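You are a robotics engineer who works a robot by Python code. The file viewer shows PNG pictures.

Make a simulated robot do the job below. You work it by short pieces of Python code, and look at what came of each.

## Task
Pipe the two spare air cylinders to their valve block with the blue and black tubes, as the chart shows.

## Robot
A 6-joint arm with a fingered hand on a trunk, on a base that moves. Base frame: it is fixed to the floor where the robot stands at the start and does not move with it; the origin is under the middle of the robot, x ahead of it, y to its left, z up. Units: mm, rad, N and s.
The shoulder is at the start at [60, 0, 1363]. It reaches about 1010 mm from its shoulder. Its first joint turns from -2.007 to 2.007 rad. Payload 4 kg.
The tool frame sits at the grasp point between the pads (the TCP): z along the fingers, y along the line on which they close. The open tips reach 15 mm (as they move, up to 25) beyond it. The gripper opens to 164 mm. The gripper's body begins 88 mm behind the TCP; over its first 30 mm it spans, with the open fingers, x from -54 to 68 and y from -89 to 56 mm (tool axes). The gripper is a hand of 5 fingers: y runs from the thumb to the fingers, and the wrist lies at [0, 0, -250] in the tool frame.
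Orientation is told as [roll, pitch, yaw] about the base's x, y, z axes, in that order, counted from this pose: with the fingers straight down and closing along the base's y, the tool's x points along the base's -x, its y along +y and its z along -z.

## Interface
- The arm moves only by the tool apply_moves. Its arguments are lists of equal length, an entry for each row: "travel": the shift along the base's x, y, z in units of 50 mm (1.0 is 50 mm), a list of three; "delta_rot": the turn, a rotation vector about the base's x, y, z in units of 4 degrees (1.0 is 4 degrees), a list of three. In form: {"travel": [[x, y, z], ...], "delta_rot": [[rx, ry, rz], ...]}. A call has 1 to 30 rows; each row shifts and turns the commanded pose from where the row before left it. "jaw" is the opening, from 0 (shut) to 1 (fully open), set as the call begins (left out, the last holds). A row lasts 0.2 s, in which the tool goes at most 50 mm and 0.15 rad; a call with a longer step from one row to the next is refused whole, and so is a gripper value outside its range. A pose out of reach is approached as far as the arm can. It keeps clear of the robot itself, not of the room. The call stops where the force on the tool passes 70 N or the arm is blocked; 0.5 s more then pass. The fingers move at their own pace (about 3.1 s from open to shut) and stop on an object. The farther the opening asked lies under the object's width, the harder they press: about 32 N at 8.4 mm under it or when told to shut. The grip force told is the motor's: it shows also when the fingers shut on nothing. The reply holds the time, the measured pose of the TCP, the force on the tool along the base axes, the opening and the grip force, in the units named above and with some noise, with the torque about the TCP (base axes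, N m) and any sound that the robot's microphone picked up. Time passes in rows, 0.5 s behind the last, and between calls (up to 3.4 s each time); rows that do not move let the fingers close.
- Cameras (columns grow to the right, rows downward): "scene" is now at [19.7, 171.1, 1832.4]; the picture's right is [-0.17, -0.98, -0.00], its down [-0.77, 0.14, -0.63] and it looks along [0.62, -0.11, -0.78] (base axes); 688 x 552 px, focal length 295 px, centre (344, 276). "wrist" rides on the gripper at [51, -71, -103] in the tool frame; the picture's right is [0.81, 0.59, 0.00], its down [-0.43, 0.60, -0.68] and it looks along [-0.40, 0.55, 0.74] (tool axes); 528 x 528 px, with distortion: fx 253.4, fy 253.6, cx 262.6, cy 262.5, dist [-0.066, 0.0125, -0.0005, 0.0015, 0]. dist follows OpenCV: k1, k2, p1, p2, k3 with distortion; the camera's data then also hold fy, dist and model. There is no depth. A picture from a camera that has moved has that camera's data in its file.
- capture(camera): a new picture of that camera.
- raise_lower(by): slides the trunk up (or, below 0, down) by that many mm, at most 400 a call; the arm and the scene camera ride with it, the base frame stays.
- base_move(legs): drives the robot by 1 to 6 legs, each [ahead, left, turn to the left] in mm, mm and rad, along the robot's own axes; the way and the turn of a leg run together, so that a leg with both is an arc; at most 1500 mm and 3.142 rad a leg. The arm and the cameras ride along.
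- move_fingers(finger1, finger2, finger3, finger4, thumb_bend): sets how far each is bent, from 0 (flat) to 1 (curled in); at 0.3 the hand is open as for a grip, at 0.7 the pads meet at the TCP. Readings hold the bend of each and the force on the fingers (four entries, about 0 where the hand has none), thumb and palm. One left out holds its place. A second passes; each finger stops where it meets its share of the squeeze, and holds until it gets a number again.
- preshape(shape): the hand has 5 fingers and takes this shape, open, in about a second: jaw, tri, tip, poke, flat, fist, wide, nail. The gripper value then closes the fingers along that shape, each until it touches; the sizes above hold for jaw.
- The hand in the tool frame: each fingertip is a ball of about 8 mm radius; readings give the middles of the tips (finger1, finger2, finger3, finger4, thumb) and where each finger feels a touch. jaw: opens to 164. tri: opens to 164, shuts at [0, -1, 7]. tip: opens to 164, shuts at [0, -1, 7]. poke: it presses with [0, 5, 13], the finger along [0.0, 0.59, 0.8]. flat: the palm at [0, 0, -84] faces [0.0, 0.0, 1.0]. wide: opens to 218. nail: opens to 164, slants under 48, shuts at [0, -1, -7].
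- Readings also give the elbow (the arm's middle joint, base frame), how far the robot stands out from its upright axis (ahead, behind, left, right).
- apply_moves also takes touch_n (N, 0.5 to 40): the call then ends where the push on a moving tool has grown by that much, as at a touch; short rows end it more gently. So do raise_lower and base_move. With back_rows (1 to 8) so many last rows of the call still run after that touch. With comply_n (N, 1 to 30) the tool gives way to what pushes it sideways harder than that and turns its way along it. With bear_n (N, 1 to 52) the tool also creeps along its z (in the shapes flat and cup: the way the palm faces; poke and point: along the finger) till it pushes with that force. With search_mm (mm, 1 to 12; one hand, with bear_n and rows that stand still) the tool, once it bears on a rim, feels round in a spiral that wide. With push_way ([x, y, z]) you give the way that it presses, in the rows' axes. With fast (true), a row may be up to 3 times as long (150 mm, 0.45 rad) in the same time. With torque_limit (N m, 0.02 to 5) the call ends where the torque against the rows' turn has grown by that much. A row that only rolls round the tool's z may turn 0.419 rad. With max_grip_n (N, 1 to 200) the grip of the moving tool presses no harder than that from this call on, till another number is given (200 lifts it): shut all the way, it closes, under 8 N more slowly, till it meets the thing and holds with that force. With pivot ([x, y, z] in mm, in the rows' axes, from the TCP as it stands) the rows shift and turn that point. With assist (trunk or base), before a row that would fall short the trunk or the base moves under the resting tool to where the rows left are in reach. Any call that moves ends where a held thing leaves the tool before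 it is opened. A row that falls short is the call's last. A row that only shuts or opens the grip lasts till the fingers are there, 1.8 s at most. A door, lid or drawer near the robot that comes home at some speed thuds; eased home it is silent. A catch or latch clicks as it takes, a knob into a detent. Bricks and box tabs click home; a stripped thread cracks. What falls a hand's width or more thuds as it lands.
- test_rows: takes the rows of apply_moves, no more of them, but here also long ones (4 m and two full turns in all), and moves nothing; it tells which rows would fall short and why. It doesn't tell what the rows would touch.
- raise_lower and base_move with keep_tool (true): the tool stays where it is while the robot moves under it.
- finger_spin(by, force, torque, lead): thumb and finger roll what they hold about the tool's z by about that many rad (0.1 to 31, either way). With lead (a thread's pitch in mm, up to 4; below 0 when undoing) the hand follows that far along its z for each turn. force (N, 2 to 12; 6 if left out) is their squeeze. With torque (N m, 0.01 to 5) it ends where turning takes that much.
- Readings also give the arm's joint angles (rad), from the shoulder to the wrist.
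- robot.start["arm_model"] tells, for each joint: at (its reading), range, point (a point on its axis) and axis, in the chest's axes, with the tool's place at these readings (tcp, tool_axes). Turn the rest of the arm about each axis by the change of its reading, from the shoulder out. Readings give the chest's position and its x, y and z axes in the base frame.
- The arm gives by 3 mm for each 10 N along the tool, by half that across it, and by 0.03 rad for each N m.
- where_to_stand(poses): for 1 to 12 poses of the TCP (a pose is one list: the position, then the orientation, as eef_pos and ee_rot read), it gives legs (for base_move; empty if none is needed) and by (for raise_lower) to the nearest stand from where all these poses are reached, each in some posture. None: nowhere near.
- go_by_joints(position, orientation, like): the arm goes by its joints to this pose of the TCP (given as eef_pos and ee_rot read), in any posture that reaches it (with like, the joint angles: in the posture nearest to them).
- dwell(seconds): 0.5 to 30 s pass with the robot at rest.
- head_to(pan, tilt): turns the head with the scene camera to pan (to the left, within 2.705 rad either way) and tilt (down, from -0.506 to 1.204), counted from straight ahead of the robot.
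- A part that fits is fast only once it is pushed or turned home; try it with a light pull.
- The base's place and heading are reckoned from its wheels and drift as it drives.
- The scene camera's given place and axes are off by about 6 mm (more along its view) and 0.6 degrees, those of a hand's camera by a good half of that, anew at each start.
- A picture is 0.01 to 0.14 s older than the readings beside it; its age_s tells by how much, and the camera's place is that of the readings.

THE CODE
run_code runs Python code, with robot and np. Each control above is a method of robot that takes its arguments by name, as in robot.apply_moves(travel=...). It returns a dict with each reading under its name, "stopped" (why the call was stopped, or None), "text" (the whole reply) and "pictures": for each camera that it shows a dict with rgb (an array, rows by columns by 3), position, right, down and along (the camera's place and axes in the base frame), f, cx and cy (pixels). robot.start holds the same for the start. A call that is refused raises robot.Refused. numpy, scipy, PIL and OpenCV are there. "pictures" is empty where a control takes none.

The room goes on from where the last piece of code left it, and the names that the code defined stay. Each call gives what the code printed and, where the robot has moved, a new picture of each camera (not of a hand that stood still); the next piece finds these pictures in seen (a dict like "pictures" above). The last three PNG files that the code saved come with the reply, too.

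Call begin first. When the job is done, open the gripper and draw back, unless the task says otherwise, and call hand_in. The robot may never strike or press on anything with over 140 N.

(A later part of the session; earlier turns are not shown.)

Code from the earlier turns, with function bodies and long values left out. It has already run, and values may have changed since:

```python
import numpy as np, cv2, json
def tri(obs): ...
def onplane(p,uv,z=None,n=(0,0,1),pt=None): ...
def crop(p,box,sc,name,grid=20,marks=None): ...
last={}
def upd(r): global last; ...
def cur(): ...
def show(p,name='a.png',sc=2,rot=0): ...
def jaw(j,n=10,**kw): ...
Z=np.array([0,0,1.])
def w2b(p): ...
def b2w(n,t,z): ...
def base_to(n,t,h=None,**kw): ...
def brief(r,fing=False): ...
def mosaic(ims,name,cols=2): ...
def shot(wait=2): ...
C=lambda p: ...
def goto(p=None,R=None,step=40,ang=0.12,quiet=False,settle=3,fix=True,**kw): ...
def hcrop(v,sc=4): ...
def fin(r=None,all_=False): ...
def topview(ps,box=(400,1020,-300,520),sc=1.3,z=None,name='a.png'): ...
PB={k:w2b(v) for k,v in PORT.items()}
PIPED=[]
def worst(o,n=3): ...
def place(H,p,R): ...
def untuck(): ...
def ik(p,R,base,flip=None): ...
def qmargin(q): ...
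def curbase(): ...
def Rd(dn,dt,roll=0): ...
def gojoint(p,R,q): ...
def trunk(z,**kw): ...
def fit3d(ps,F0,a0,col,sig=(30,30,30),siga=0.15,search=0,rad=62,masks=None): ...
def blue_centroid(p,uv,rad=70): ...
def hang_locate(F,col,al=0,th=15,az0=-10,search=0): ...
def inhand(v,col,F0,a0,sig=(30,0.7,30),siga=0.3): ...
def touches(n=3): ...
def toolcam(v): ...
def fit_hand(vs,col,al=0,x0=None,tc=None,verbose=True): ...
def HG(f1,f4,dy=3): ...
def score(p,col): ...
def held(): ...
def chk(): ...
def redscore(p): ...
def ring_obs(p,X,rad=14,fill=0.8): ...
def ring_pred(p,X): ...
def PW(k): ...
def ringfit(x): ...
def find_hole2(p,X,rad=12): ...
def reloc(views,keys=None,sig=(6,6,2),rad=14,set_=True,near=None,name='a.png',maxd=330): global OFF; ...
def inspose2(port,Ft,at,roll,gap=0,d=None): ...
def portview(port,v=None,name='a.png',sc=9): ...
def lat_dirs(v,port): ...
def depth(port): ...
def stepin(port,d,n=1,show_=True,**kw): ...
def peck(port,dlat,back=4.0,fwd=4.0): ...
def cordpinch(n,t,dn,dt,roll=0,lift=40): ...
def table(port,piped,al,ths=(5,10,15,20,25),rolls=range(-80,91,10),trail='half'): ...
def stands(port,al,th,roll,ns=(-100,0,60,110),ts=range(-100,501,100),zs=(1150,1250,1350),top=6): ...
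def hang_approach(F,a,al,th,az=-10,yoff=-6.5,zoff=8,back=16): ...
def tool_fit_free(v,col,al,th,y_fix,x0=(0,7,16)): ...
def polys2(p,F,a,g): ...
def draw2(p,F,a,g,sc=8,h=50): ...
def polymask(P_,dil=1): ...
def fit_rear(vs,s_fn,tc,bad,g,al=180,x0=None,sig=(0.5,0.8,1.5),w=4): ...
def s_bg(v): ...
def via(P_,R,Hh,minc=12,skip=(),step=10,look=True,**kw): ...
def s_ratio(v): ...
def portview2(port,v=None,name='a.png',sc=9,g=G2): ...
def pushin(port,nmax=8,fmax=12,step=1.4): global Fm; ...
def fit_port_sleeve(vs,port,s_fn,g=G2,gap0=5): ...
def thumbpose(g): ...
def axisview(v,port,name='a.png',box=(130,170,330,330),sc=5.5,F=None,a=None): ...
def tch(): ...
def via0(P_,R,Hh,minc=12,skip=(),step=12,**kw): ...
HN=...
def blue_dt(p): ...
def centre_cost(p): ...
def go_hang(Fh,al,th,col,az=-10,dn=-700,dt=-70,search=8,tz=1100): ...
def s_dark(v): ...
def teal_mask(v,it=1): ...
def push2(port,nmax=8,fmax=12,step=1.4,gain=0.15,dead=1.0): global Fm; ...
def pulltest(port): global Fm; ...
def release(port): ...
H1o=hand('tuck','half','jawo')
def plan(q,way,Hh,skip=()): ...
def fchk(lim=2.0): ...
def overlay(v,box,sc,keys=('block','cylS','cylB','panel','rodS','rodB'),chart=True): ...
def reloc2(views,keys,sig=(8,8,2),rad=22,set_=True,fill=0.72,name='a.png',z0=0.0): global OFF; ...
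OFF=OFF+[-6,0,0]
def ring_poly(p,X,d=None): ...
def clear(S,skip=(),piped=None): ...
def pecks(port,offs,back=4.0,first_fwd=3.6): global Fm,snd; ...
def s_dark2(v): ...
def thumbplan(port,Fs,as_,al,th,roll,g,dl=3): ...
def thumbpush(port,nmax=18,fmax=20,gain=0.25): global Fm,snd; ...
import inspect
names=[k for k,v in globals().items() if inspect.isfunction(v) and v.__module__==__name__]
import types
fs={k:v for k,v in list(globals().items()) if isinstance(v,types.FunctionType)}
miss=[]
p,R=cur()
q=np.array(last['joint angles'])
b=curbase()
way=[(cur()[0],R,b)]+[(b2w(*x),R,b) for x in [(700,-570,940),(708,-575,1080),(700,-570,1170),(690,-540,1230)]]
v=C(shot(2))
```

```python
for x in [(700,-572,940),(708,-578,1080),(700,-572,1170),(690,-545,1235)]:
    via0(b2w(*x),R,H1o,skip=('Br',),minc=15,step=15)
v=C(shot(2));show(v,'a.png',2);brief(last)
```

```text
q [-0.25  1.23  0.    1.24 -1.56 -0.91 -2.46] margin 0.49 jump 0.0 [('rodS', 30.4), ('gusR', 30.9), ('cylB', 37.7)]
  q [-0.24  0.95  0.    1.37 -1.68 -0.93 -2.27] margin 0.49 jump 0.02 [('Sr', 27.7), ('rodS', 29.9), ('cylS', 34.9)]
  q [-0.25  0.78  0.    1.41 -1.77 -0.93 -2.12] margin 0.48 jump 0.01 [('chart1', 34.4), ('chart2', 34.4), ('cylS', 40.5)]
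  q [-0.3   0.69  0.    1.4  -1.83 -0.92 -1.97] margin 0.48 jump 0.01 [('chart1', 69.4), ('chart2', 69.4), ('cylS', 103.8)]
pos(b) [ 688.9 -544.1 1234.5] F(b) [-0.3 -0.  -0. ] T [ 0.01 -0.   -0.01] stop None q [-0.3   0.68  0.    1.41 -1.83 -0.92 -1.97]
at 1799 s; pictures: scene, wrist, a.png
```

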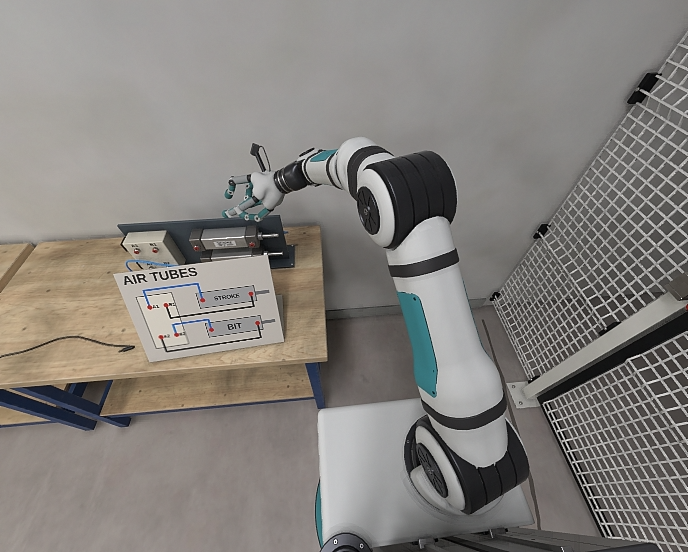

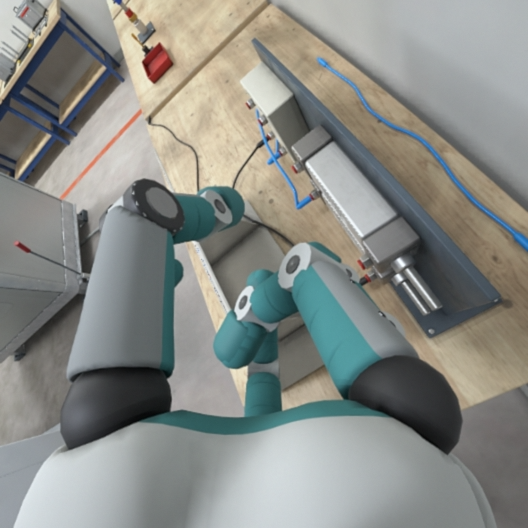

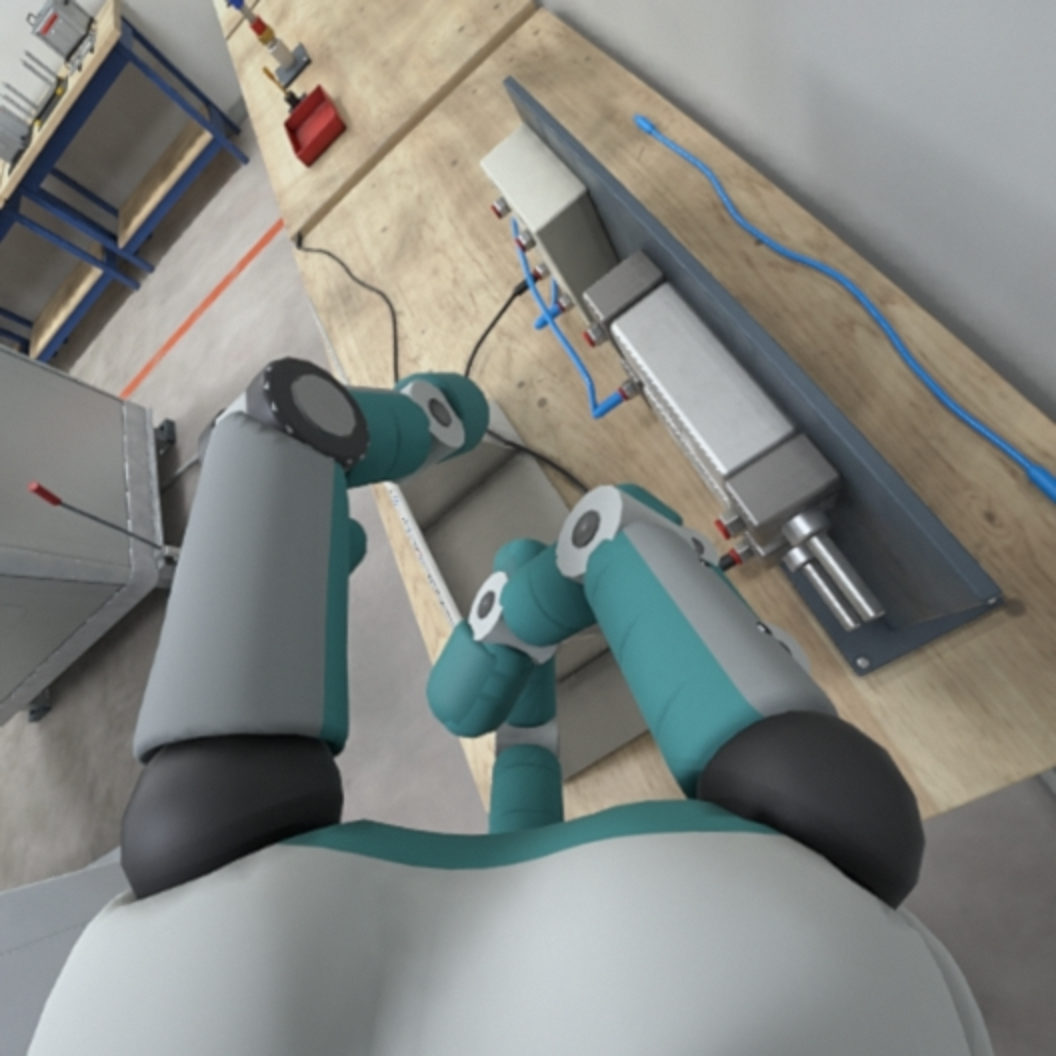

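```python
OFF_right=OFF.copy();OFF=np.zeros(3)
table('B1',PIPED,0,ths=(5,10,15,20))
table('Sr',PIPED+['B1'],0,ths=(5,10,15,20))
table('A1',PIPED+['B1','Sr'],0,ths=(5,10,15,20))
table('Sc',PIPED+['B1','Sr','A1'],0,ths=(5,10,15,20,25))
print(PB)
```

```text
B1 ['B2', 'Bc', 'A2', 'Br'] al 0 rolls [-80, -70, -60, -50, -40, -30, -20, -10, 0, 10, 20, 30, 40, 50, 60, 70, 80, 90]
5  Sc:-14   Sc:-7   blo:0   blo:1   blo:4   blo:3   blo:2   blo:1   blo:2   blo:3   blo:4   blo:2  blo:-3  blo:-7 blo:-11 blo:-15 blo:-15 blo:-15
10   Sc:-3   Sc:-1   blo:4   blo:5   blo:6   blo:6   blo:5   blo:5   blo:5   blo:6   blo:6   blo:6   blo:2  blo:-1  blo:-7  blo:-9  A1:-14 sol:-10
15   cyl:6  cha:-8   cha:0   blo:9   blo:8   blo:8   blo:8   blo:8   blo:8   blo:8   blo:9   blo:9   blo:6   blo:4   blo:1   A1:-7  A1:-11   A1:-9
20  cha:-8 cha:-27 cha:-19  cha:10  blo:11  blo:11  blo:11  blo:11  blo:11  blo:11  blo:11  blo:11  blo:11  blo:10    A1:4   A1:-4   A1:-5   A1:-4
Sr ['B2', 'Bc', 'A2', 'Br', 'B1'] al 0 rolls [-80, -70, -60, -50, -40, -30, -20, -10, 0, 10, 20, 30, 40, 50, 60, 70, 80, 90]
5   cyl:6   cyl:6   cyl:7   cyl:7   cyl:7   cyl:7   cyl:6   cyl:5   cyl:4   cyl:4   cyl:5   cyl:5  cyl:-4 cyl:-27 cyl:-34 cyl:-19 cyl:-19 cyl:-23
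10   cyl:8   cyl:8   cyl:8   cyl:8   cyl:8   cyl:8   cyl:8   cyl:8   cyl:6   cyl:6   cyl:7   cyl:8  cyl:-1 cyl:-23 cyl:-23 cyl:-18 cyl:-10 cyl:-23
15   cyl:9  cyl:10  cyl:10  cyl:10  cyl:10  cyl:10  cyl:10   cyl:9   cyl:9   cyl:9   cyl:9   cyl:9   cyl:1 cyl:-13 cyl:-13 cyl:-13  cyl:-1 cyl:-13
20  cyl:11  cyl:11  cyl:11   cha:8   cha:4   cha:5   cha:9  cyl:11  cyl:11  cyl:11  cyl:11  cyl:11   cyl:7  cyl:-2 cha:-14 cha:-18   cha:3  cyl:-2
A1 ['B2', 'Bc', 'A2', 'Br', 'B1', 'Sr'] al 0 rolls [-80, -70, -60, -50, -40, -30, -20, -10, 0, 10, 20, 30, 40, 50, 60, 70, 80, 90]
5 blo:-15  blo:-8  B1:-15  B1:-12   B1:-3  blo:-2  blo:-1   blo:1   blo:2   blo:3   blo:4   blo:2  blo:-2   blo:1   sol:2   sol:2   blo:1   blo:1
10  blo:-9   B1:-7  B1:-16  B1:-12   B1:-2   blo:2   blo:3   blo:5   blo:5   blo:6   blo:6   blo:6   blo:3   blo:5   blo:6   blo:6   blo:4   blo:5
15   B1:-2   B1:-7  B1:-17  B1:-11   B1:-1    B1:6   blo:7   blo:8   blo:8   blo:8   blo:9   blo:9   blo:8   blo:9   blo:9   blo:8   blo:8   blo:8
20  cha:-4 cha:-22  B1:-18  B1:-11   B1:-1    B1:7  blo:11  blo:11  blo:11  blo:11  blo:11  blo:11  blo:11  blo:11  blo:11  blo:11  blo:11  blo:11
Sc ['B2', 'Bc', 'A2', 'Br', 'B1', 'Sr', 'A1'] al 0 rolls [-80, -70, -60, -50, -40, -30, -20, -10, 0, 10, 20, 30, 40, 50, 60, 70, 80, 90]
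5  Sr:-13  cyl:-6  cyl:-3  cyl:-2  cyl:-2  cyl:-2   cyl:0   cyl:2   cyl:3   cyl:4   cyl:5   cyl:5  blo:-8 blo:-31 blo:-34 blo:-34 blo:-34  A1:-44
10  Sr:-11  cyl:-1   cyl:2   cyl:2   cyl:2   cyl:2   cyl:4   cyl:5   cyl:6   cyl:6   cyl:7   cyl:8  blo:-5 blo:-23  B1:-24 blo:-23  B1:-26  B1:-40
15   Sr:-2 cha:-18  cha:-9   cyl:7   cyl:7   cyl:7   cyl:8   cyl:8   cyl:8   cyl:9   cyl:9   cyl:9  blo:-2 blo:-13  B1:-24 blo:-13  B1:-21  B1:-28
20 cha:-17 cha:-36 cha:-26   cha:4  cyl:11  cyl:11  cyl:11  cyl:11  cyl:11  cyl:11  cyl:11  cyl:11   blo:5   B1:-4  B1:-23   B1:-3  B1:-14  B1:-18
25 cha:-34 cha:-52 cha:-33  cha:-9   cha:6  cha:10  cyl:11  cyl:11  cyl:11  cyl:11  cyl:11  cyl:11  cyl:11   B1:-4  B1:-23   B1:-3  B1:-13  B1:-14
{'A1': array([ 744.5, -130.4, 1021.5]), 'B1': array([ 744.5, -190.3, 1021.5]), 'A2': array([ 744.5, -130.4,  926.3]), 'B2': array([ 744.5, -190.3,  926.3]), 'Sc': array([ 744.5, -327.3, 1021.5]), 'Sr': array([ 744.5, -514.5, 1021.3]), 'Bc': array([ 744.5, -327.3,  926.3]), 'Br': array([ 744.5, -514.5,  926.2])}
at 1799 s; pictures: none, as the robot has not moved
```

```python
for port,th,roll in (('B1',13,30),('B1',13,20),('B1',13,-30),('B1',13,-45),('Sc',13,28),('Sc',13,-35),('Sr',12,-65)):
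    print(port,th,roll)
    stands(port,0,th,roll,ns=(-100,0,100),ts=range(-1000,501,100),zs=(1200,1300,1400,1500),top=5)
print(robot.start['arm_model'])
```

```text
B1 13 30
(128.4, -100, -200, 1400, 0.41, [-0.19, 1.45, 0.0, 0.65, -0.66, 1.01, 2.05])
(130.4, -100, -100, 1300, 0.47, [-0.05, 1.18, 0.0, 0.9, -0.66, 0.94, 1.92])
(132.8, -100, -100, 1400, 0.53, [-0.05, 1.39, 0.0, 0.77, -0.7, 0.88, 1.98])
(132.8, -100, -100, 1400, 0.42, [-0.05, 1.39, 0.0, 0.77, 2.44, -0.88, -1.16])
(128.9, -100, 0, 1200, 0.43, [0.09, 1.04, 0.0, 0.9, -0.59, 0.98, 1.7])
B1 13 20
(124.5, -100, -200, 1300, 0.45, [-0.13, 1.17, 0.0, 0.87, -0.45, 0.96, 1.9])
(127.6, -100, -200, 1400, 0.53, [-0.13, 1.37, 0.0, 0.75, -0.48, 0.89, 1.95])
(121.9, -100, -100, 1200, 0.4, [0.01, 1.01, 0.0, 0.91, -0.4, 1.02, 1.7])
(127.0, -100, -100, 1300, 0.53, [0.01, 1.14, 0.0, 0.92, -0.44, 0.89, 1.77])
(128.4, -100, -100, 1400, 0.61, [0.01, 1.34, 0.0, 0.81, -0.48, 0.81, 1.82])
B1 13 -30
(85.0, -100, -500, 1200, 0.44, [-0.25, 1.14, 0.0, 0.72, 0.53, 0.97, 1.65])
(89.9, -100, -500, 1300, 0.55, [-0.25, 1.29, 0.0, 0.7, 0.58, 0.86, 1.57])
(91.3, -100, -500, 1400, 0.45, [-0.25, 1.53, 0.0, 0.49, 0.59, 0.84, 1.55])
(87.8, -100, -400, 1200, 0.44, [-0.12, 1.05, 0.0, 0.88, 0.59, 0.98, 1.47])
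(93.0, -100, -400, 1300, 0.55, [-0.12, 1.2, 0.0, 0.87, 0.64, 0.87, 1.38])
B1 13 -45
(45.4, -100, -600, 1200, 0.48, [-0.32, 1.28, 0.0, 0.56, 0.81, 0.93, 1.61])
(45.5, -100, -600, 1200, 0.48, [-0.32, 1.28, 0.0, 0.56, -2.33, -0.93, -1.54])
(50.9, -100, -500, 1200, 0.47, [-0.19, 1.13, 0.0, 0.83, 0.9, 0.95, 1.39])
(50.9, -100, -500, 1200, 0.47, [-0.19, 1.13, 0.0, 0.83, -2.24, -0.95, -1.76])
(55.0, -100, -500, 1300, 0.53, [-0.19, 1.3, 0.0, 0.76, 0.97, 0.88, 1.28])
Sc 13 28
(99.6, -100, -300, 1300, 0.42, [-0.12, 1.19, 0.0, 0.87, -0.61, 0.99, 1.96])
(102.2, -100, -300, 1400, 0.48, [-0.12, 1.4, 0.0, 0.73, -0.64, 0.93, 2.01])
(95.1, -100, -200, 1200, 0.4, [0.02, 1.02, 0.0, 0.92, -0.56, 1.01, 1.76])
(100.5, -100, -200, 1300, 0.51, [0.02, 1.17, 0.0, 0.91, -0.62, 0.9, 1.85])
(102.2, -100, -200, 1400, 0.58, [0.02, 1.37, 0.0, 0.78, -0.66, 0.84, 1.91])
Sc 13 -35
(68.2, -100, -700, 1200, 0.44, [-0.31, 1.23, 0.0, 0.57, 0.59, 0.98, 1.71])
(72.4, -100, -700, 1300, 0.48, [-0.31, 1.4, 0.0, 0.52, 0.64, 0.89, 1.63])
(72.7, -100, -600, 1200, 0.46, [-0.18, 1.09, 0.0, 0.83, 0.67, 0.95, 1.5])
(72.8, -100, -600, 1200, 0.4, [-0.18, 1.09, 0.0, 0.83, -2.47, -0.95, -1.65])
(77.4, -100, -600, 1300, 0.55, [-0.18, 1.25, 0.0, 0.8, 0.74, 0.86, 1.39])
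Sr 12 -65
(112.6, -100, -900, 1200, 0.4, [-0.22, 1.29, 0.0, 0.71, 1.32, 1.01, 1.22])
(112.6, -100, -900, 1200, 0.4, [-0.22, 1.29, 0.0, 0.71, -1.82, -1.01, -1.93])
(112.8, -100, -900, 1300, 0.41, [-0.22, 1.55, 0.0, 0.48, 1.34, 1.0, 1.19])
(112.8, -100, -900, 1300, 0.41, [-0.22, 1.55, 0.0, 0.48, -1.81, -1.0, -1.96])
(115.5, 0, -1000, 1200, 0.59, [-0.4, 1.05, 0.0, 1.18, 1.57, 0.83, 0.96])
{'at': [0.86359, 0.17523, 0.0, 2.03156, -0.00017, 0.9348, -2.43439], 'range': [[-1.95477, 1.95477], [-0.31416, 2.70526], [0.0, 0.0], [0.03491, 2.56563], [-2.86234, 2.86234], [-1.41372, 1.41372], [-3.00197, 3.00197]], 'point': [[59.2, 0.3, -99.6], [59.2, 0.3, 0.4], [71.1, -13.7, 104.6], [123.8, -75.5, 341.0], [206.5, -172.2, 295.6], [350.3, -340.4, 132.4], [350.3, -340.4, 62.4]], 'axis': [[0.0006, -0.0002, -1.0], [0.7602, 0.6497, 0.0003], [0.0, 0.0, 0.0], [0.7602, 0.6497, 0.0003], [0.523, -0.6117, -0.5935], [0.7602, 0.6497, 0.0002], [0.0005, -0.0003, -1.0]], 'slides': [False, False, False, False, False, False, False], 'tcp': [350.4, -340.4, -117.6], 'tool_axes': [[-1.0, -0.0001, -0.0005], [-0.0001, 1.0, -0.0003], [0.0005, -0.0003, -1.0]]}
at 1799 s; pictures: none, as the robot has not moved
```

```python
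OFF=np.array([-4.,-6,0])
trunk(1360);print(w2b(cur()[0]))
base_to(-100,-940);base_to(-100,0)
R=Rd(-0.2,-1,0);p=b2w(510,-20,1080)
for zc in (1250,1300,1360):
    for P_ in (p,b2w(510,-20,853)):
        print(zc,[(x.round(2),round(qmargin(x),2)) for x in ik(P_,R,(-100,0,0,zc))])
R2=Rd(-1,0,0)
print([(x.round(2),round(qmargin(x),2)) for x in ik(b2w(470,0,866),R2,(-100,0,0,1250))])
print([(x.round(2),round(qmargin(x),2)) for x in ik(b2w(470,0,866),Rd(1,0,0),(-100,0,0,1250))])
brief(last)
```

```text
[ 690.7  -544.56 1321.7 ]
base (array([ -97.08, -944.17]), 0.111) None tcp [ 604.84 -542.86 1322.  ]
base (array([-99.5 ,   0.32]), 0.111) None tcp [ 604.13  400.63 1324.6 ]
1250 [(array([ 0.04,  0.5 ,  0.  ,  1.71,  0.  ,  0.93, -2.98]), np.float64(0.02)), (array([ 0.04,  0.5 ,  0.  ,  1.71, -3.14, -0.93,  0.16]), np.float64(-0.28))]
1250 [(array([ 0.04,  0.94,  0.  ,  1.66,  0.  ,  0.55, -2.98]), np.float64(0.02)), (array([ 0.04,  0.94,  0.  ,  1.66, -3.14, -0.55,  0.16]), np.float64(-0.28))]
1300 [(array([ 0.04,  0.58,  0.  ,  1.73,  0.  ,  0.83, -2.98]), np.float64(0.02)), (array([ 0.04,  0.58,  0.  ,  1.73, -3.14, -0.83,  0.16]), np.float64(-0.28))]
1300 [(array([ 0.04,  1.05,  0.  ,  1.6 ,  0.  ,  0.49, -2.98]), np.float64(0.02)), (array([ 0.04,  1.05,  0.  ,  1.6 , -3.14, -0.49,  0.16]), np.float64(-0.28))]
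1360 [(array([ 0.04,  0.69,  0.  ,  1.73,  0.  ,  0.72, -2.98]), np.float64(0.02)), (array([ 0.04,  0.69,  0.  ,  1.73, -3.14, -0.72,  0.16]), np.float64(-0.28))]
1360 [(array([ 0.04,  1.2 ,  0.  ,  1.5 ,  0.  ,  0.44, -2.98]), np.float64(0.02)), (array([ 0.04,  1.2 ,  0.  ,  1.5 , -3.14, -0.44,  0.16]), np.float64(-0.28))]
[(array([ 0.  ,  0.84,  0.  ,  1.82,  0.  ,  0.48, -1.57]), np.float64(0.75)), (array([ 0.  ,  0.84,  0.  ,  1.82, -3.14, -0.48,  1.57]), np.float64(-0.28))]
[(array([0.  , 0.84, 0.  , 1.82, 0.  , 0.48, 1.57]), np.float64(0.75)), (array([ 0.  ,  0.84,  0.  ,  1.82, -3.14, -0.48, -1.57]), np.float64(-0.28))]
pos(b) [ 604.1  400.6 1324.6] F(b) [ 0.7 -0.2  1. ] T [-0.   -0.02  0.02] stop None q [-0.3   0.68  0.    1.41 -1.83 -0.92 -1.97]
at 1808 s; pictures: scene, wrist
```

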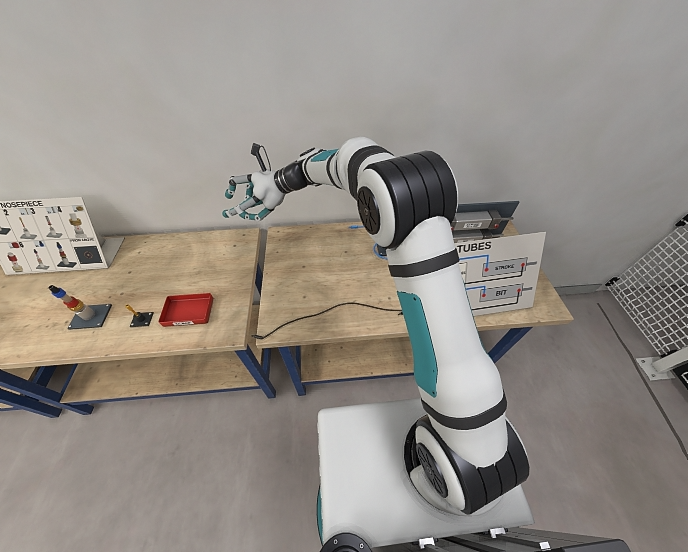

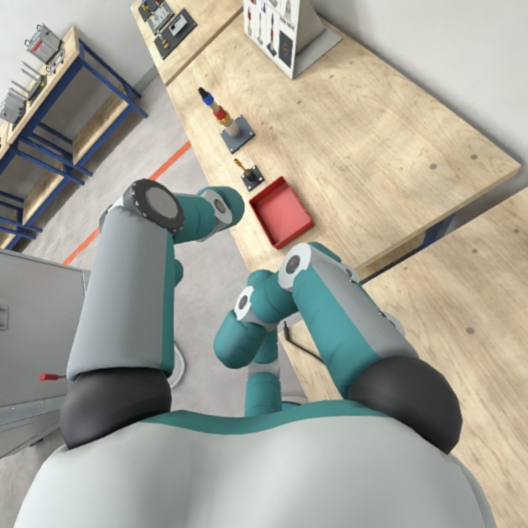

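```python
R=Rd(0.2,1,0);p=b2w(500,60,1180)
q=[x for x in ik(p,R,curbase()) if x[5]>0][0];print(q,qmargin(q))
gojoint(p,R,q)
untuck();upd(robot.preshape(shape='nail'));jaw(16/164,14,max_grip_n=5);fin(all_=True)
base_to(-60,20,keep_tool=True);trunk(1250,keep_tool=True)
goto(b2w(500,30,1010),R)
v1=C(shot(2))
goto(b2w(470,-10,960),R)
v2=C(shot(2))
topview([v1,v2],box=(380,680,-250,250),sc=2)
```

```text
[-0.1   0.49  0.    1.76  0.    0.89  0.3 ] 0.5188841161721895
pos(b) [ 499.9   60.  1180.4] F(b) [ 0.3 -0.2 -0.2] T [-0.   -0.03  0.02] stop None q [-0.11  0.49  0.    1.75  0.    0.9   0.3 ]
t 1823.7 bend [0.0, 0.72, 0.72, 0.0, 0.6] ff [0.1, 0.0, 0.0, 0.0, 0.0, 0.0] tips [[111.2, -36.2, -8.0], [9.6, 12.9, -8.1], [-10.0, 12.2, -6.7], [-112.4, -35.3, -10.0], [0.2, -16.6, -6.7]] [] F [ 0.  -0.1 -0. ] 
base (array([-57.97,  20.37]), 0.111) None tcp [ 499.68   60.24 1180.8 ]
pos(b) [ 500.1   30.  1009.3] F(b) [-0.3 -0.1  0.1] T [-0.01 -0.02  0.01] stop None q [-0.01  0.51  0.    1.92  0.01  0.71  0.2 ]
pos(b) [469.6  -9.8 960.8] F(b) [ 0.5 -0.3 -0.2] T [-0.02 -0.01  0.  ] stop None q [ 0.06  0.56  0.    2.02 -0.01  0.56  0.14]
at 1833 s; pictures: scene, wrist, a.png
```

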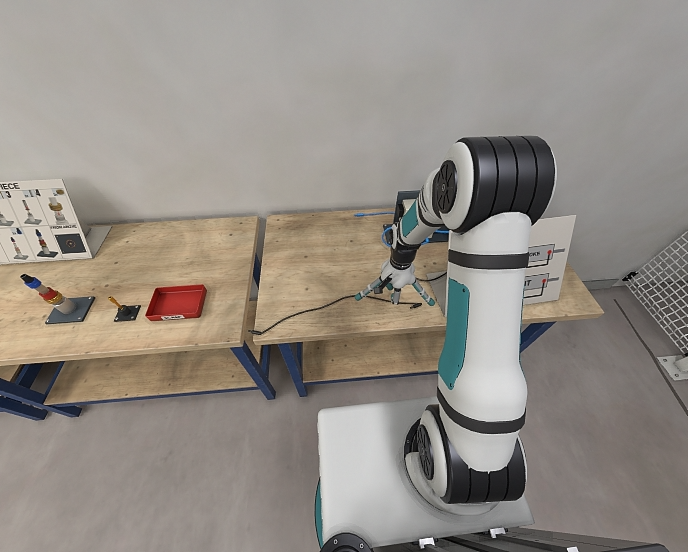

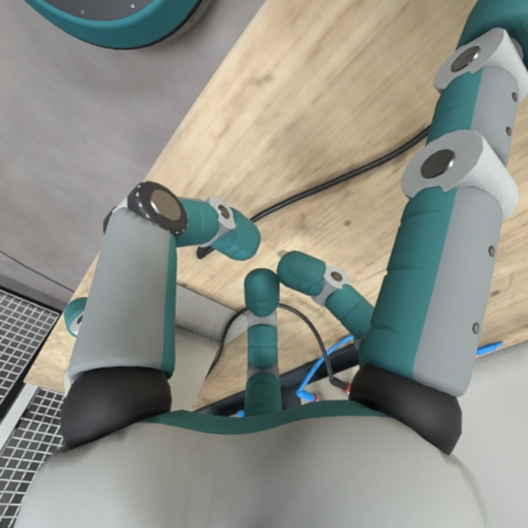

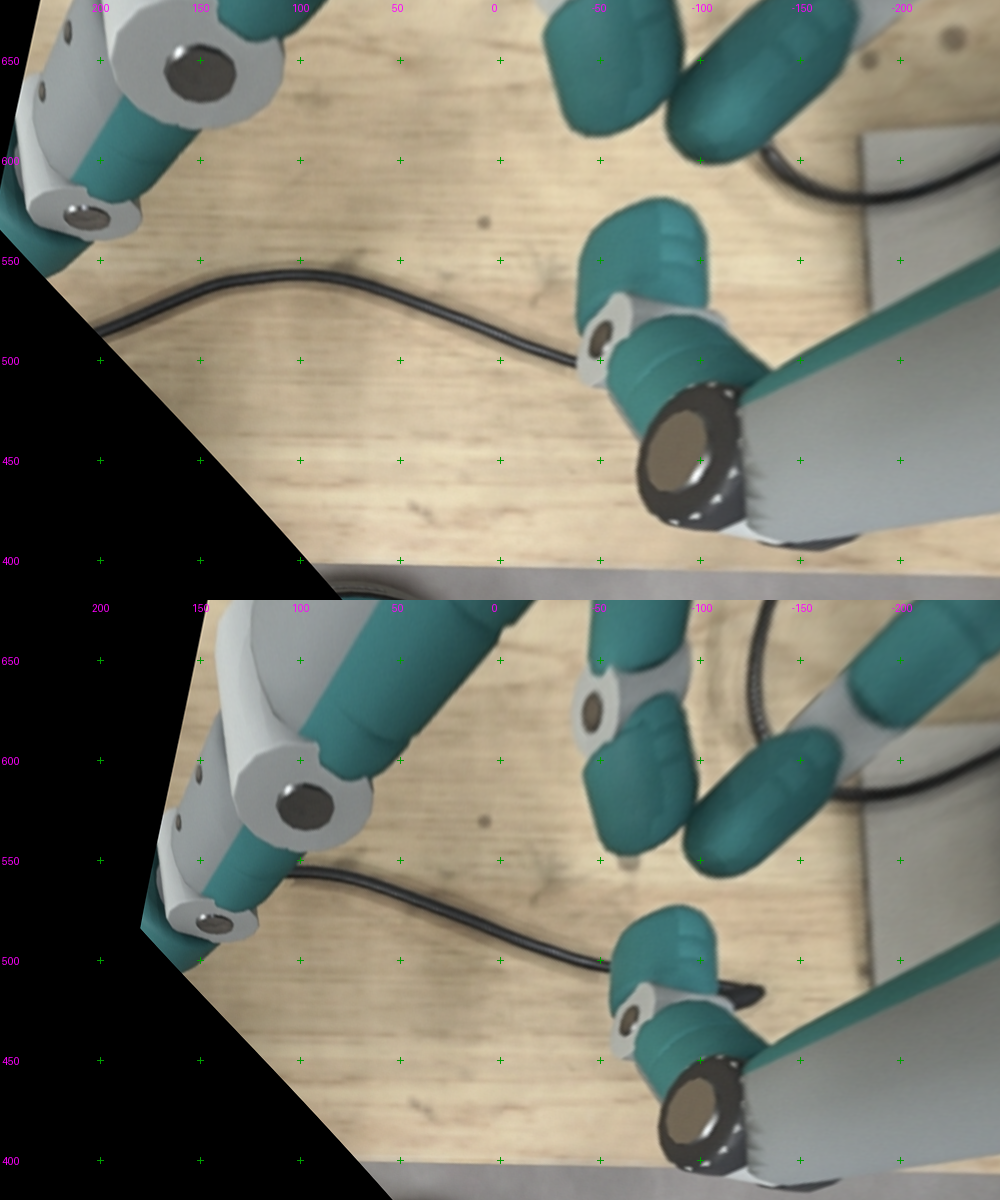

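```python
R=Rd(0.22,1,0)
goto(b2w(498,-48,885),R)
v=C(shot(2))
ims=topview([v],box=(420,580,-170,50),sc=4,name=None)
ims[0].save('a.png')
o=clear(place(HN,b2w(498,-48,850),R));print(worst(o))
```

```text
pos(b) [498.5 -48.8 884. ] F(b) [0.2 0.4 0.4] T [-0.02  0.03 -0.01] stop None q [0.14 0.79 0.   1.87 0.   0.48 0.07]
[('table', -0.5), ('cb2', 28.9), ('chart2', 29.4)]
at 1836 s; pictures: scene, wrist, a.png
```

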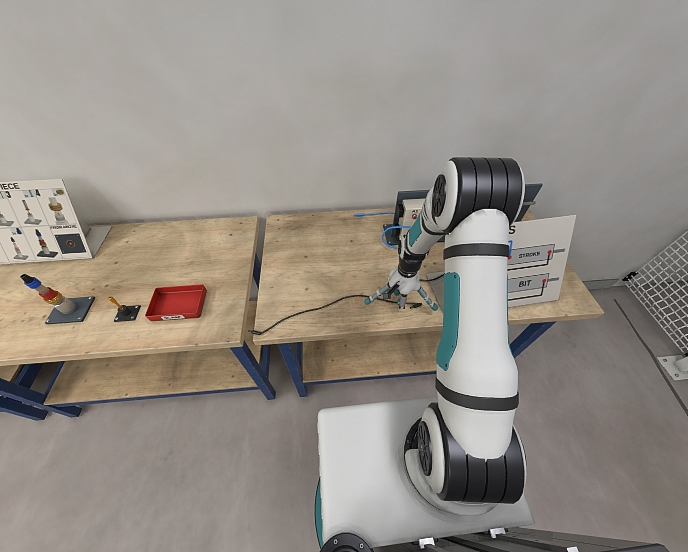

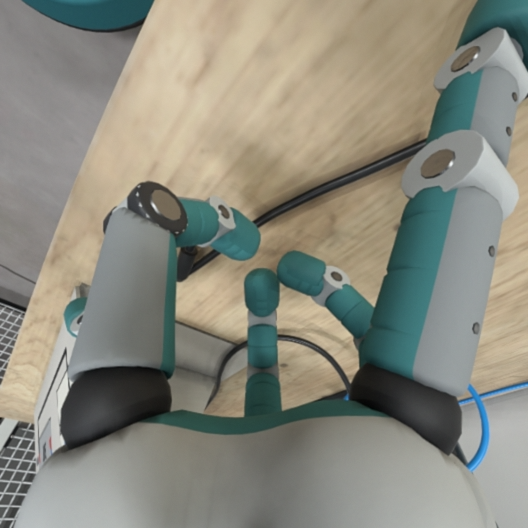

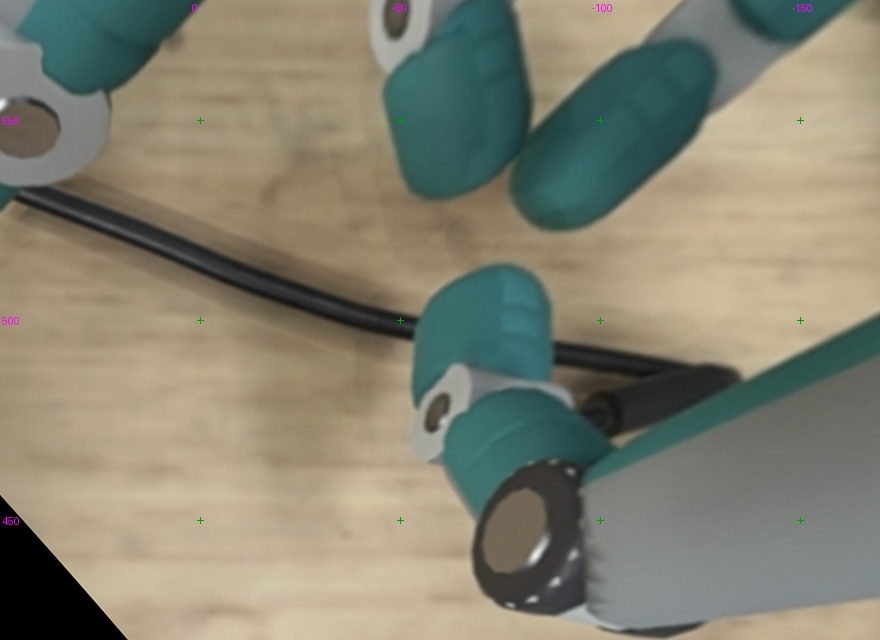

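```python
v,v2=cordpinch(498,-52,0.2,1,0,60)
mosaic([hcrop(v),hcrop(v2)],'a.png',2);fin()
```

```text
touch at [499.5  -51.35 850.7 ] stopped in row 8: the force on the tool changed by as much as was asked; the commanded pose now lies on the row's line, as far along as the tool got
t 1844.8 bend [0.14, 0.73, 0.74, 0.12, 0.65] ff [3.2, 0.0, 0.0, 2.2, 0.1, 0.1] tips [[5.3, 8.6, -5.2], [-5.8, 7.1, -6.2], [0.3, -8.3, -5.2]] ['touch: [[103.0, -32.7, 4.7], -, -, [-105.1, -33.7, 2.4], -]'] F [0.1 0.  4.3] 
t 1847.2 bend [0.17, 0.73, 0.74, 0.15, 0.65] ff [0.1, 0.1, 0.0, 0.0, 0.1, 0.0] tips [[5.3, 8.6, -5.2], [-5.0, 7.0, -5.0], [0.3, -8.3, -5.2]] [] F [ 0.4  0.4 -0.3]
at 1847 s; pictures: scene, wrist, a.png
```

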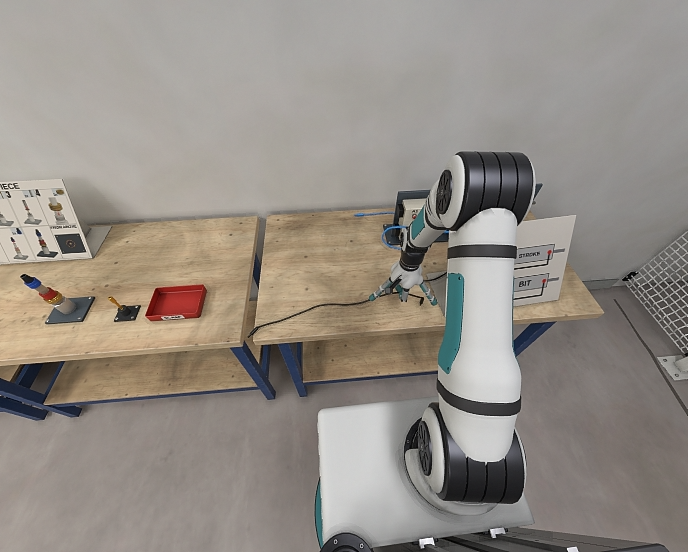

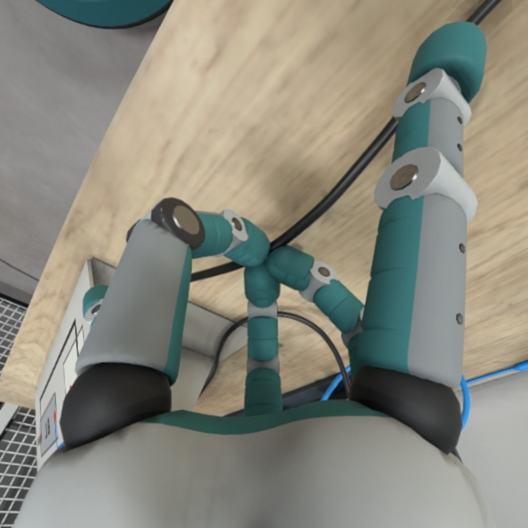

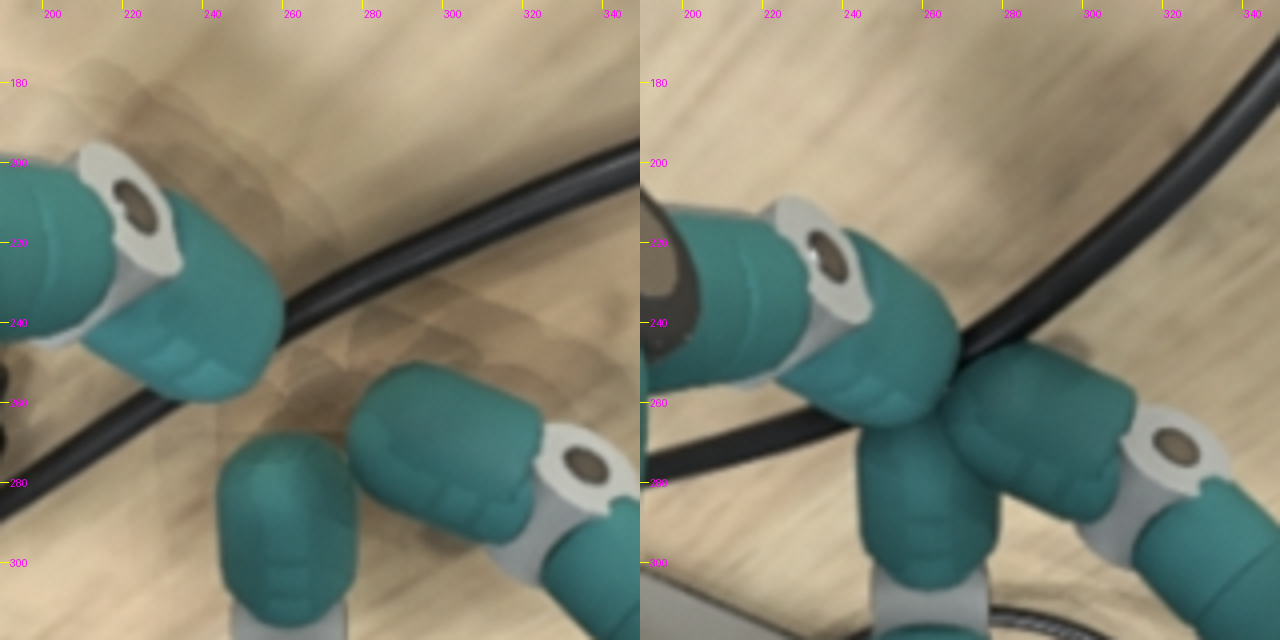

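```python
R2=Rd(1,0,0)
q=np.array(last['joint angles']);p,R=cur();b=curbase()
plan(q,[(p,R,b),(b2w(500,-40,930),Rd(1,1,0),b),(b2w(470,-40,930),R2,b),(b2w(436,-40,900),R2,b),(b2w(436,-40,866),R2,b)],HN)
goto(b2w(500,-40,930),Rd(1,1,0),step=12,ang=0.08,quiet=True)
goto(b2w(470,-40,930),R2,step=12,ang=0.08,quiet=True)
goto(b2w(436,-40,905),R2,step=10,quiet=True)
goto(b2w(436,-40,866),R2,step=8)
v=C(shot(2));show(v,'a.png',2)
```

```text
[500. -40. 930.] (np.float64(-59.41425434671009), np.float64(22.744590135336402), -0.0020000000000000018, np.float64(1253.8)) tether 230  q [0.12 0.69 0.   1.89 0.   0.56 0.66] margin 0.68 jump 0.04 [('chart2', 27.1), ('table', 59.9), ('cb2', 66.3)]
[470. -40. 930.] (np.float64(-59.41425434671009), np.float64(22.744590135336402), -0.0020000000000000018, np.float64(1253.8)) tether 257  q [0.13 0.64 0.   1.99 0.   0.51 1.44] margin 0.58 jump 0.05 [('table', 79.5), ('chart2', 85.0), ('chart1', 123.4)]
[436. -40. 900.] (np.float64(-59.41425434671009), np.float64(22.744590135336402), -0.0020000000000000018, np.float64(1253.8)) tether 290  q [0.14 0.67 0.   2.08 0.   0.4  1.43] margin 0.49 jump 0.01 [('table', 49.5), ('chart2', 94.1), ('cb2', 125.6)]
[436. -40. 866.] (np.float64(-59.41425434671009), np.float64(22.744590135336402), -0.0020000000000000018, np.float64(1253.8)) tether 295  q [0.14 0.76 0.   2.05 0.   0.34 1.43] margin 0.49 jump 0.01 [('table', 15.5), ('chart2', 96.8), ('cb2', 111.1)]
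pos(b) [435.8 -40.7 865. ] F(b) [-0.   0.2 -0.2] T [-0.03  0.01 -0.02] stop None q [ 0.14  0.75  0.    2.05 -0.02  0.34  1.44]
at 1857 s; pictures: scene, wrist, a.png
```

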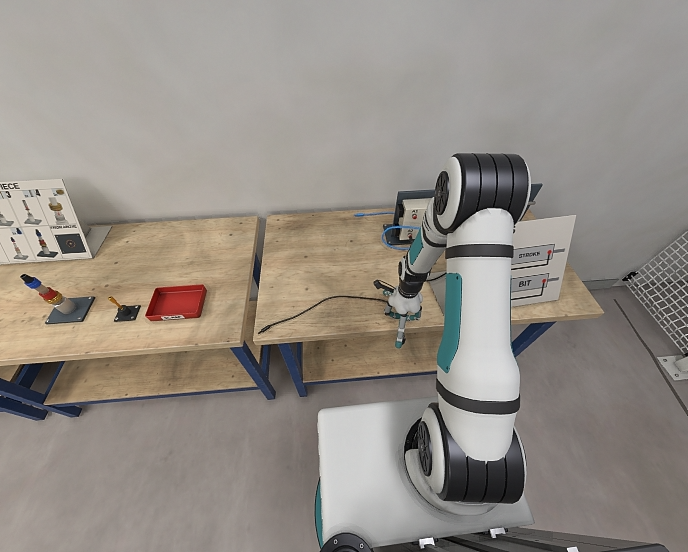

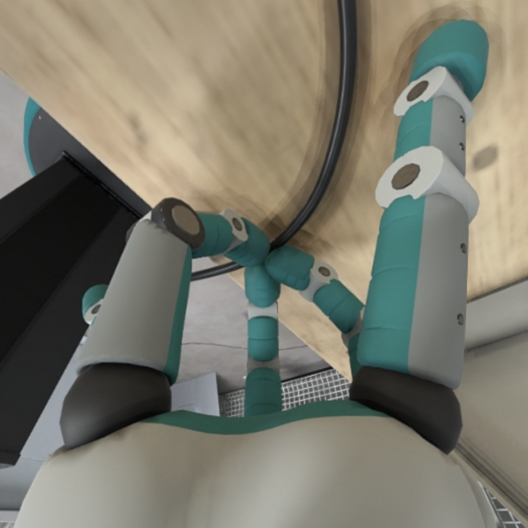

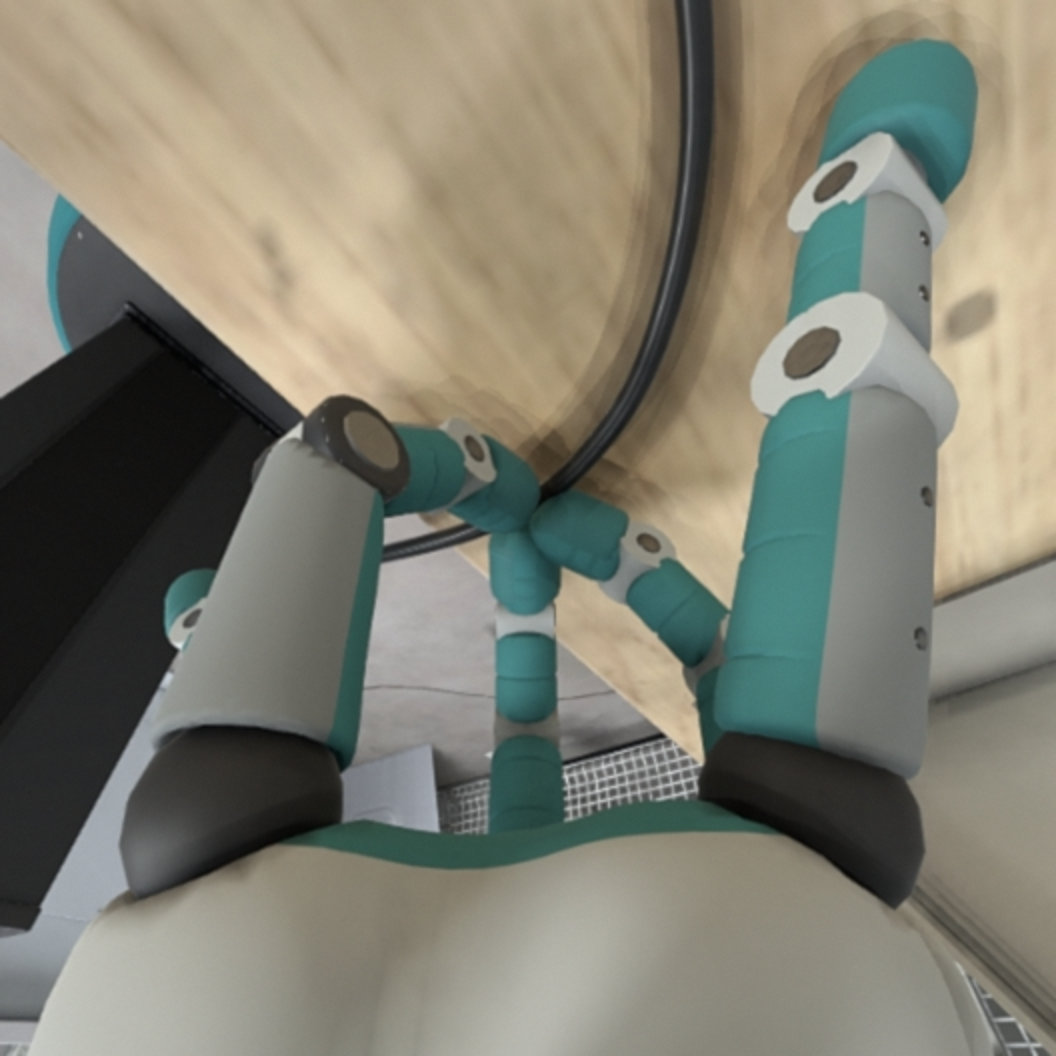

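```python
goto(b2w(428,-40,860),R2,step=4,quiet=True)
jaw(40/164,8)
goto(b2w(428,-40,940),R2,step=15,quiet=True)
goto(b2w(400,-110,950),R2,quiet=True);va=C(shot(3))
goto(b2w(350,-100,930),R2,quiet=True);vb=C(shot(3))
mosaic([crop(va,(150,100,450,400),2.5,None,20),crop(vb,(150,100,450,400),2.5,None,20)],'a.png',2)
```

```text
at 1871 s; pictures: scene, wrist, a.png
```

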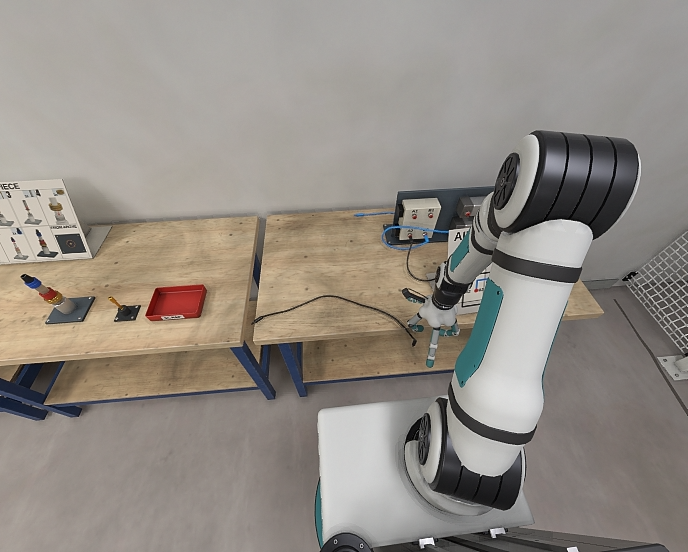

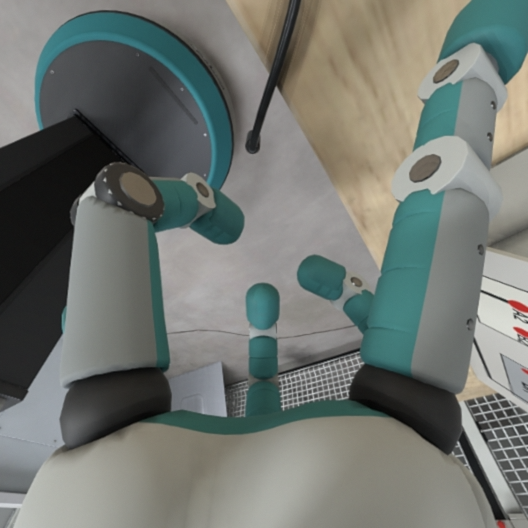

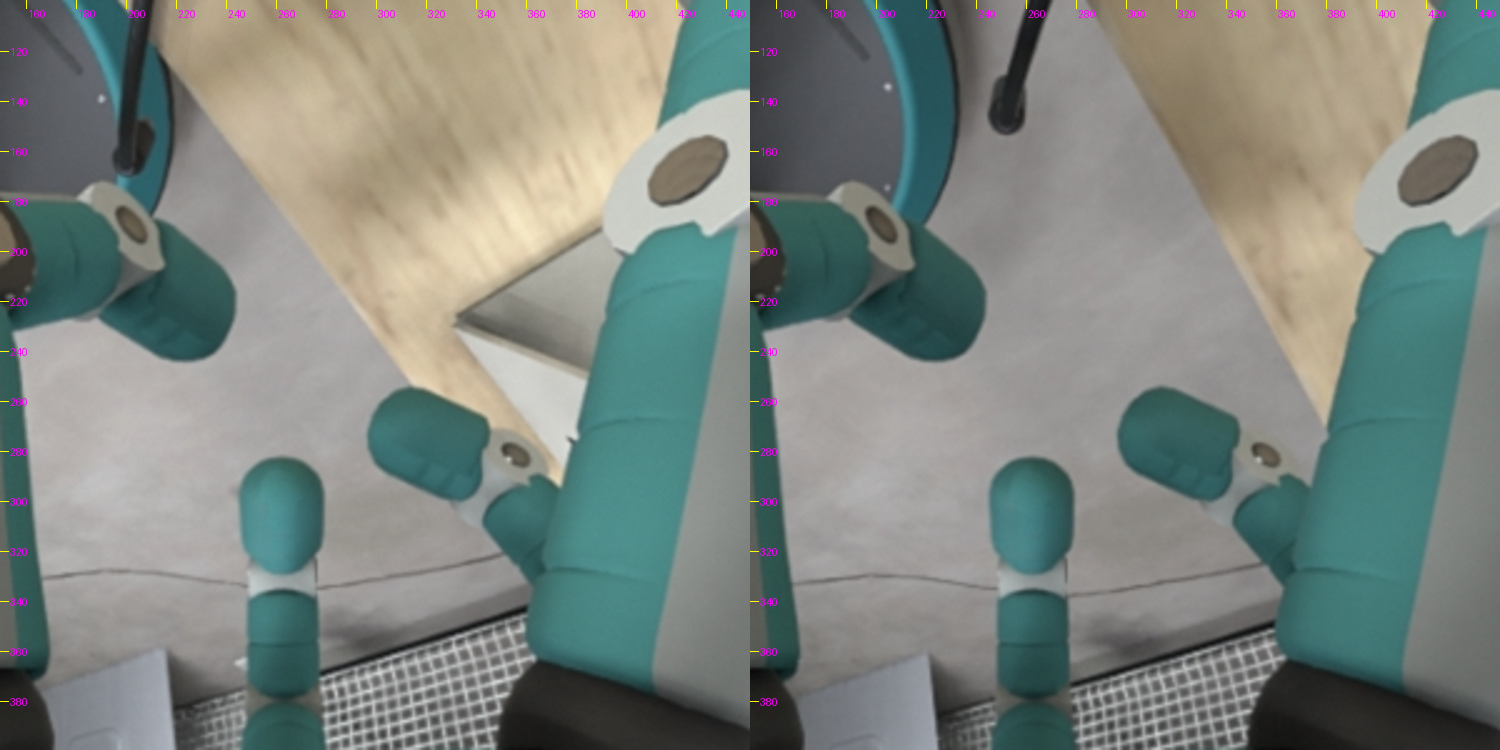

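```python
o=tri([(va,(200,163)),(vb,(252,145))]);print(o)
X=o[0] if isinstance(o,tuple) else o
print(w2b(X))
for v_,uvs in ((va,[(230,143),(300,235)]),(vb,[(300,126),(370,258)])):
    for uv in uvs: print(w2b(onplane(v_,uv,z=850)).round(1))
```

```text
(array([367.  , -30.33, 842.21]), [1.0, 1.2])
[361.24 -71.52 842.21]
[395.1 -72.4 850. ]
[ 392.8 -182.   850. ]
[396.4 -79.9 850. ]
[ 390.8 -223.   850. ]
at 1871 s; pictures: none, as the robot has not moved
```

```python
Fh=X-Z*33
goto(b2w(340,-70,950),R2,quiet=True)
F,a,vs=go_hang(Fh,0,17,'K',search=8)
```

```text
base (array([-349.07, -144.06]), 0.106) None tcp [  53.89 -237.29 1038.9 ]
t 1894.6 bend [1.0, 0.6, 0.6, 0.45, 0.6] ff [0.0, 0.0, 0.0, 0.0, 0.0, 0.1] tips [[-20.6, 6.9, -47.1], [17.4, 22.4, 6.1], [-15.9, 23.2, 7.0], [-57.2, -18.9, 7.7], [-0.3, -29.2, 7.1]] [] F [-0.2  0.   0.2] 
t 1896.8 bend [1.0, 0.66, 0.67, 0.45, 0.6] ff [0.0, 0.0, 0.1, 0.1, 0.0, 0.1] tips [[-20.6, 6.9, -47.1], [9.7, 12.4, 8.0], [-6.9, 9.8, 7.5], [-57.2, -18.9, 7.7], [-0.3, -29.2, 7.1]] [] F [-0.   0.1 -0. ] 
[-0.38  0.78  0.    2.28  0.56 -1.2  -1.62] 0.21642186778352923 from [  53.67 -238.27  886.4 ]
pos(b) [272.9 -55.4 853.6] F(b) [-0.2  0.2 -0.1] T [-0.01  0.    0.01] stop None q [-0.38  0.77  0.    2.28  0.56 -1.2  -1.62]
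hang F [354.19 -79.95 804.27] [-0.   -0.01 -1.  ]
at 1911 s; pictures: scene, wrist, a.png
```

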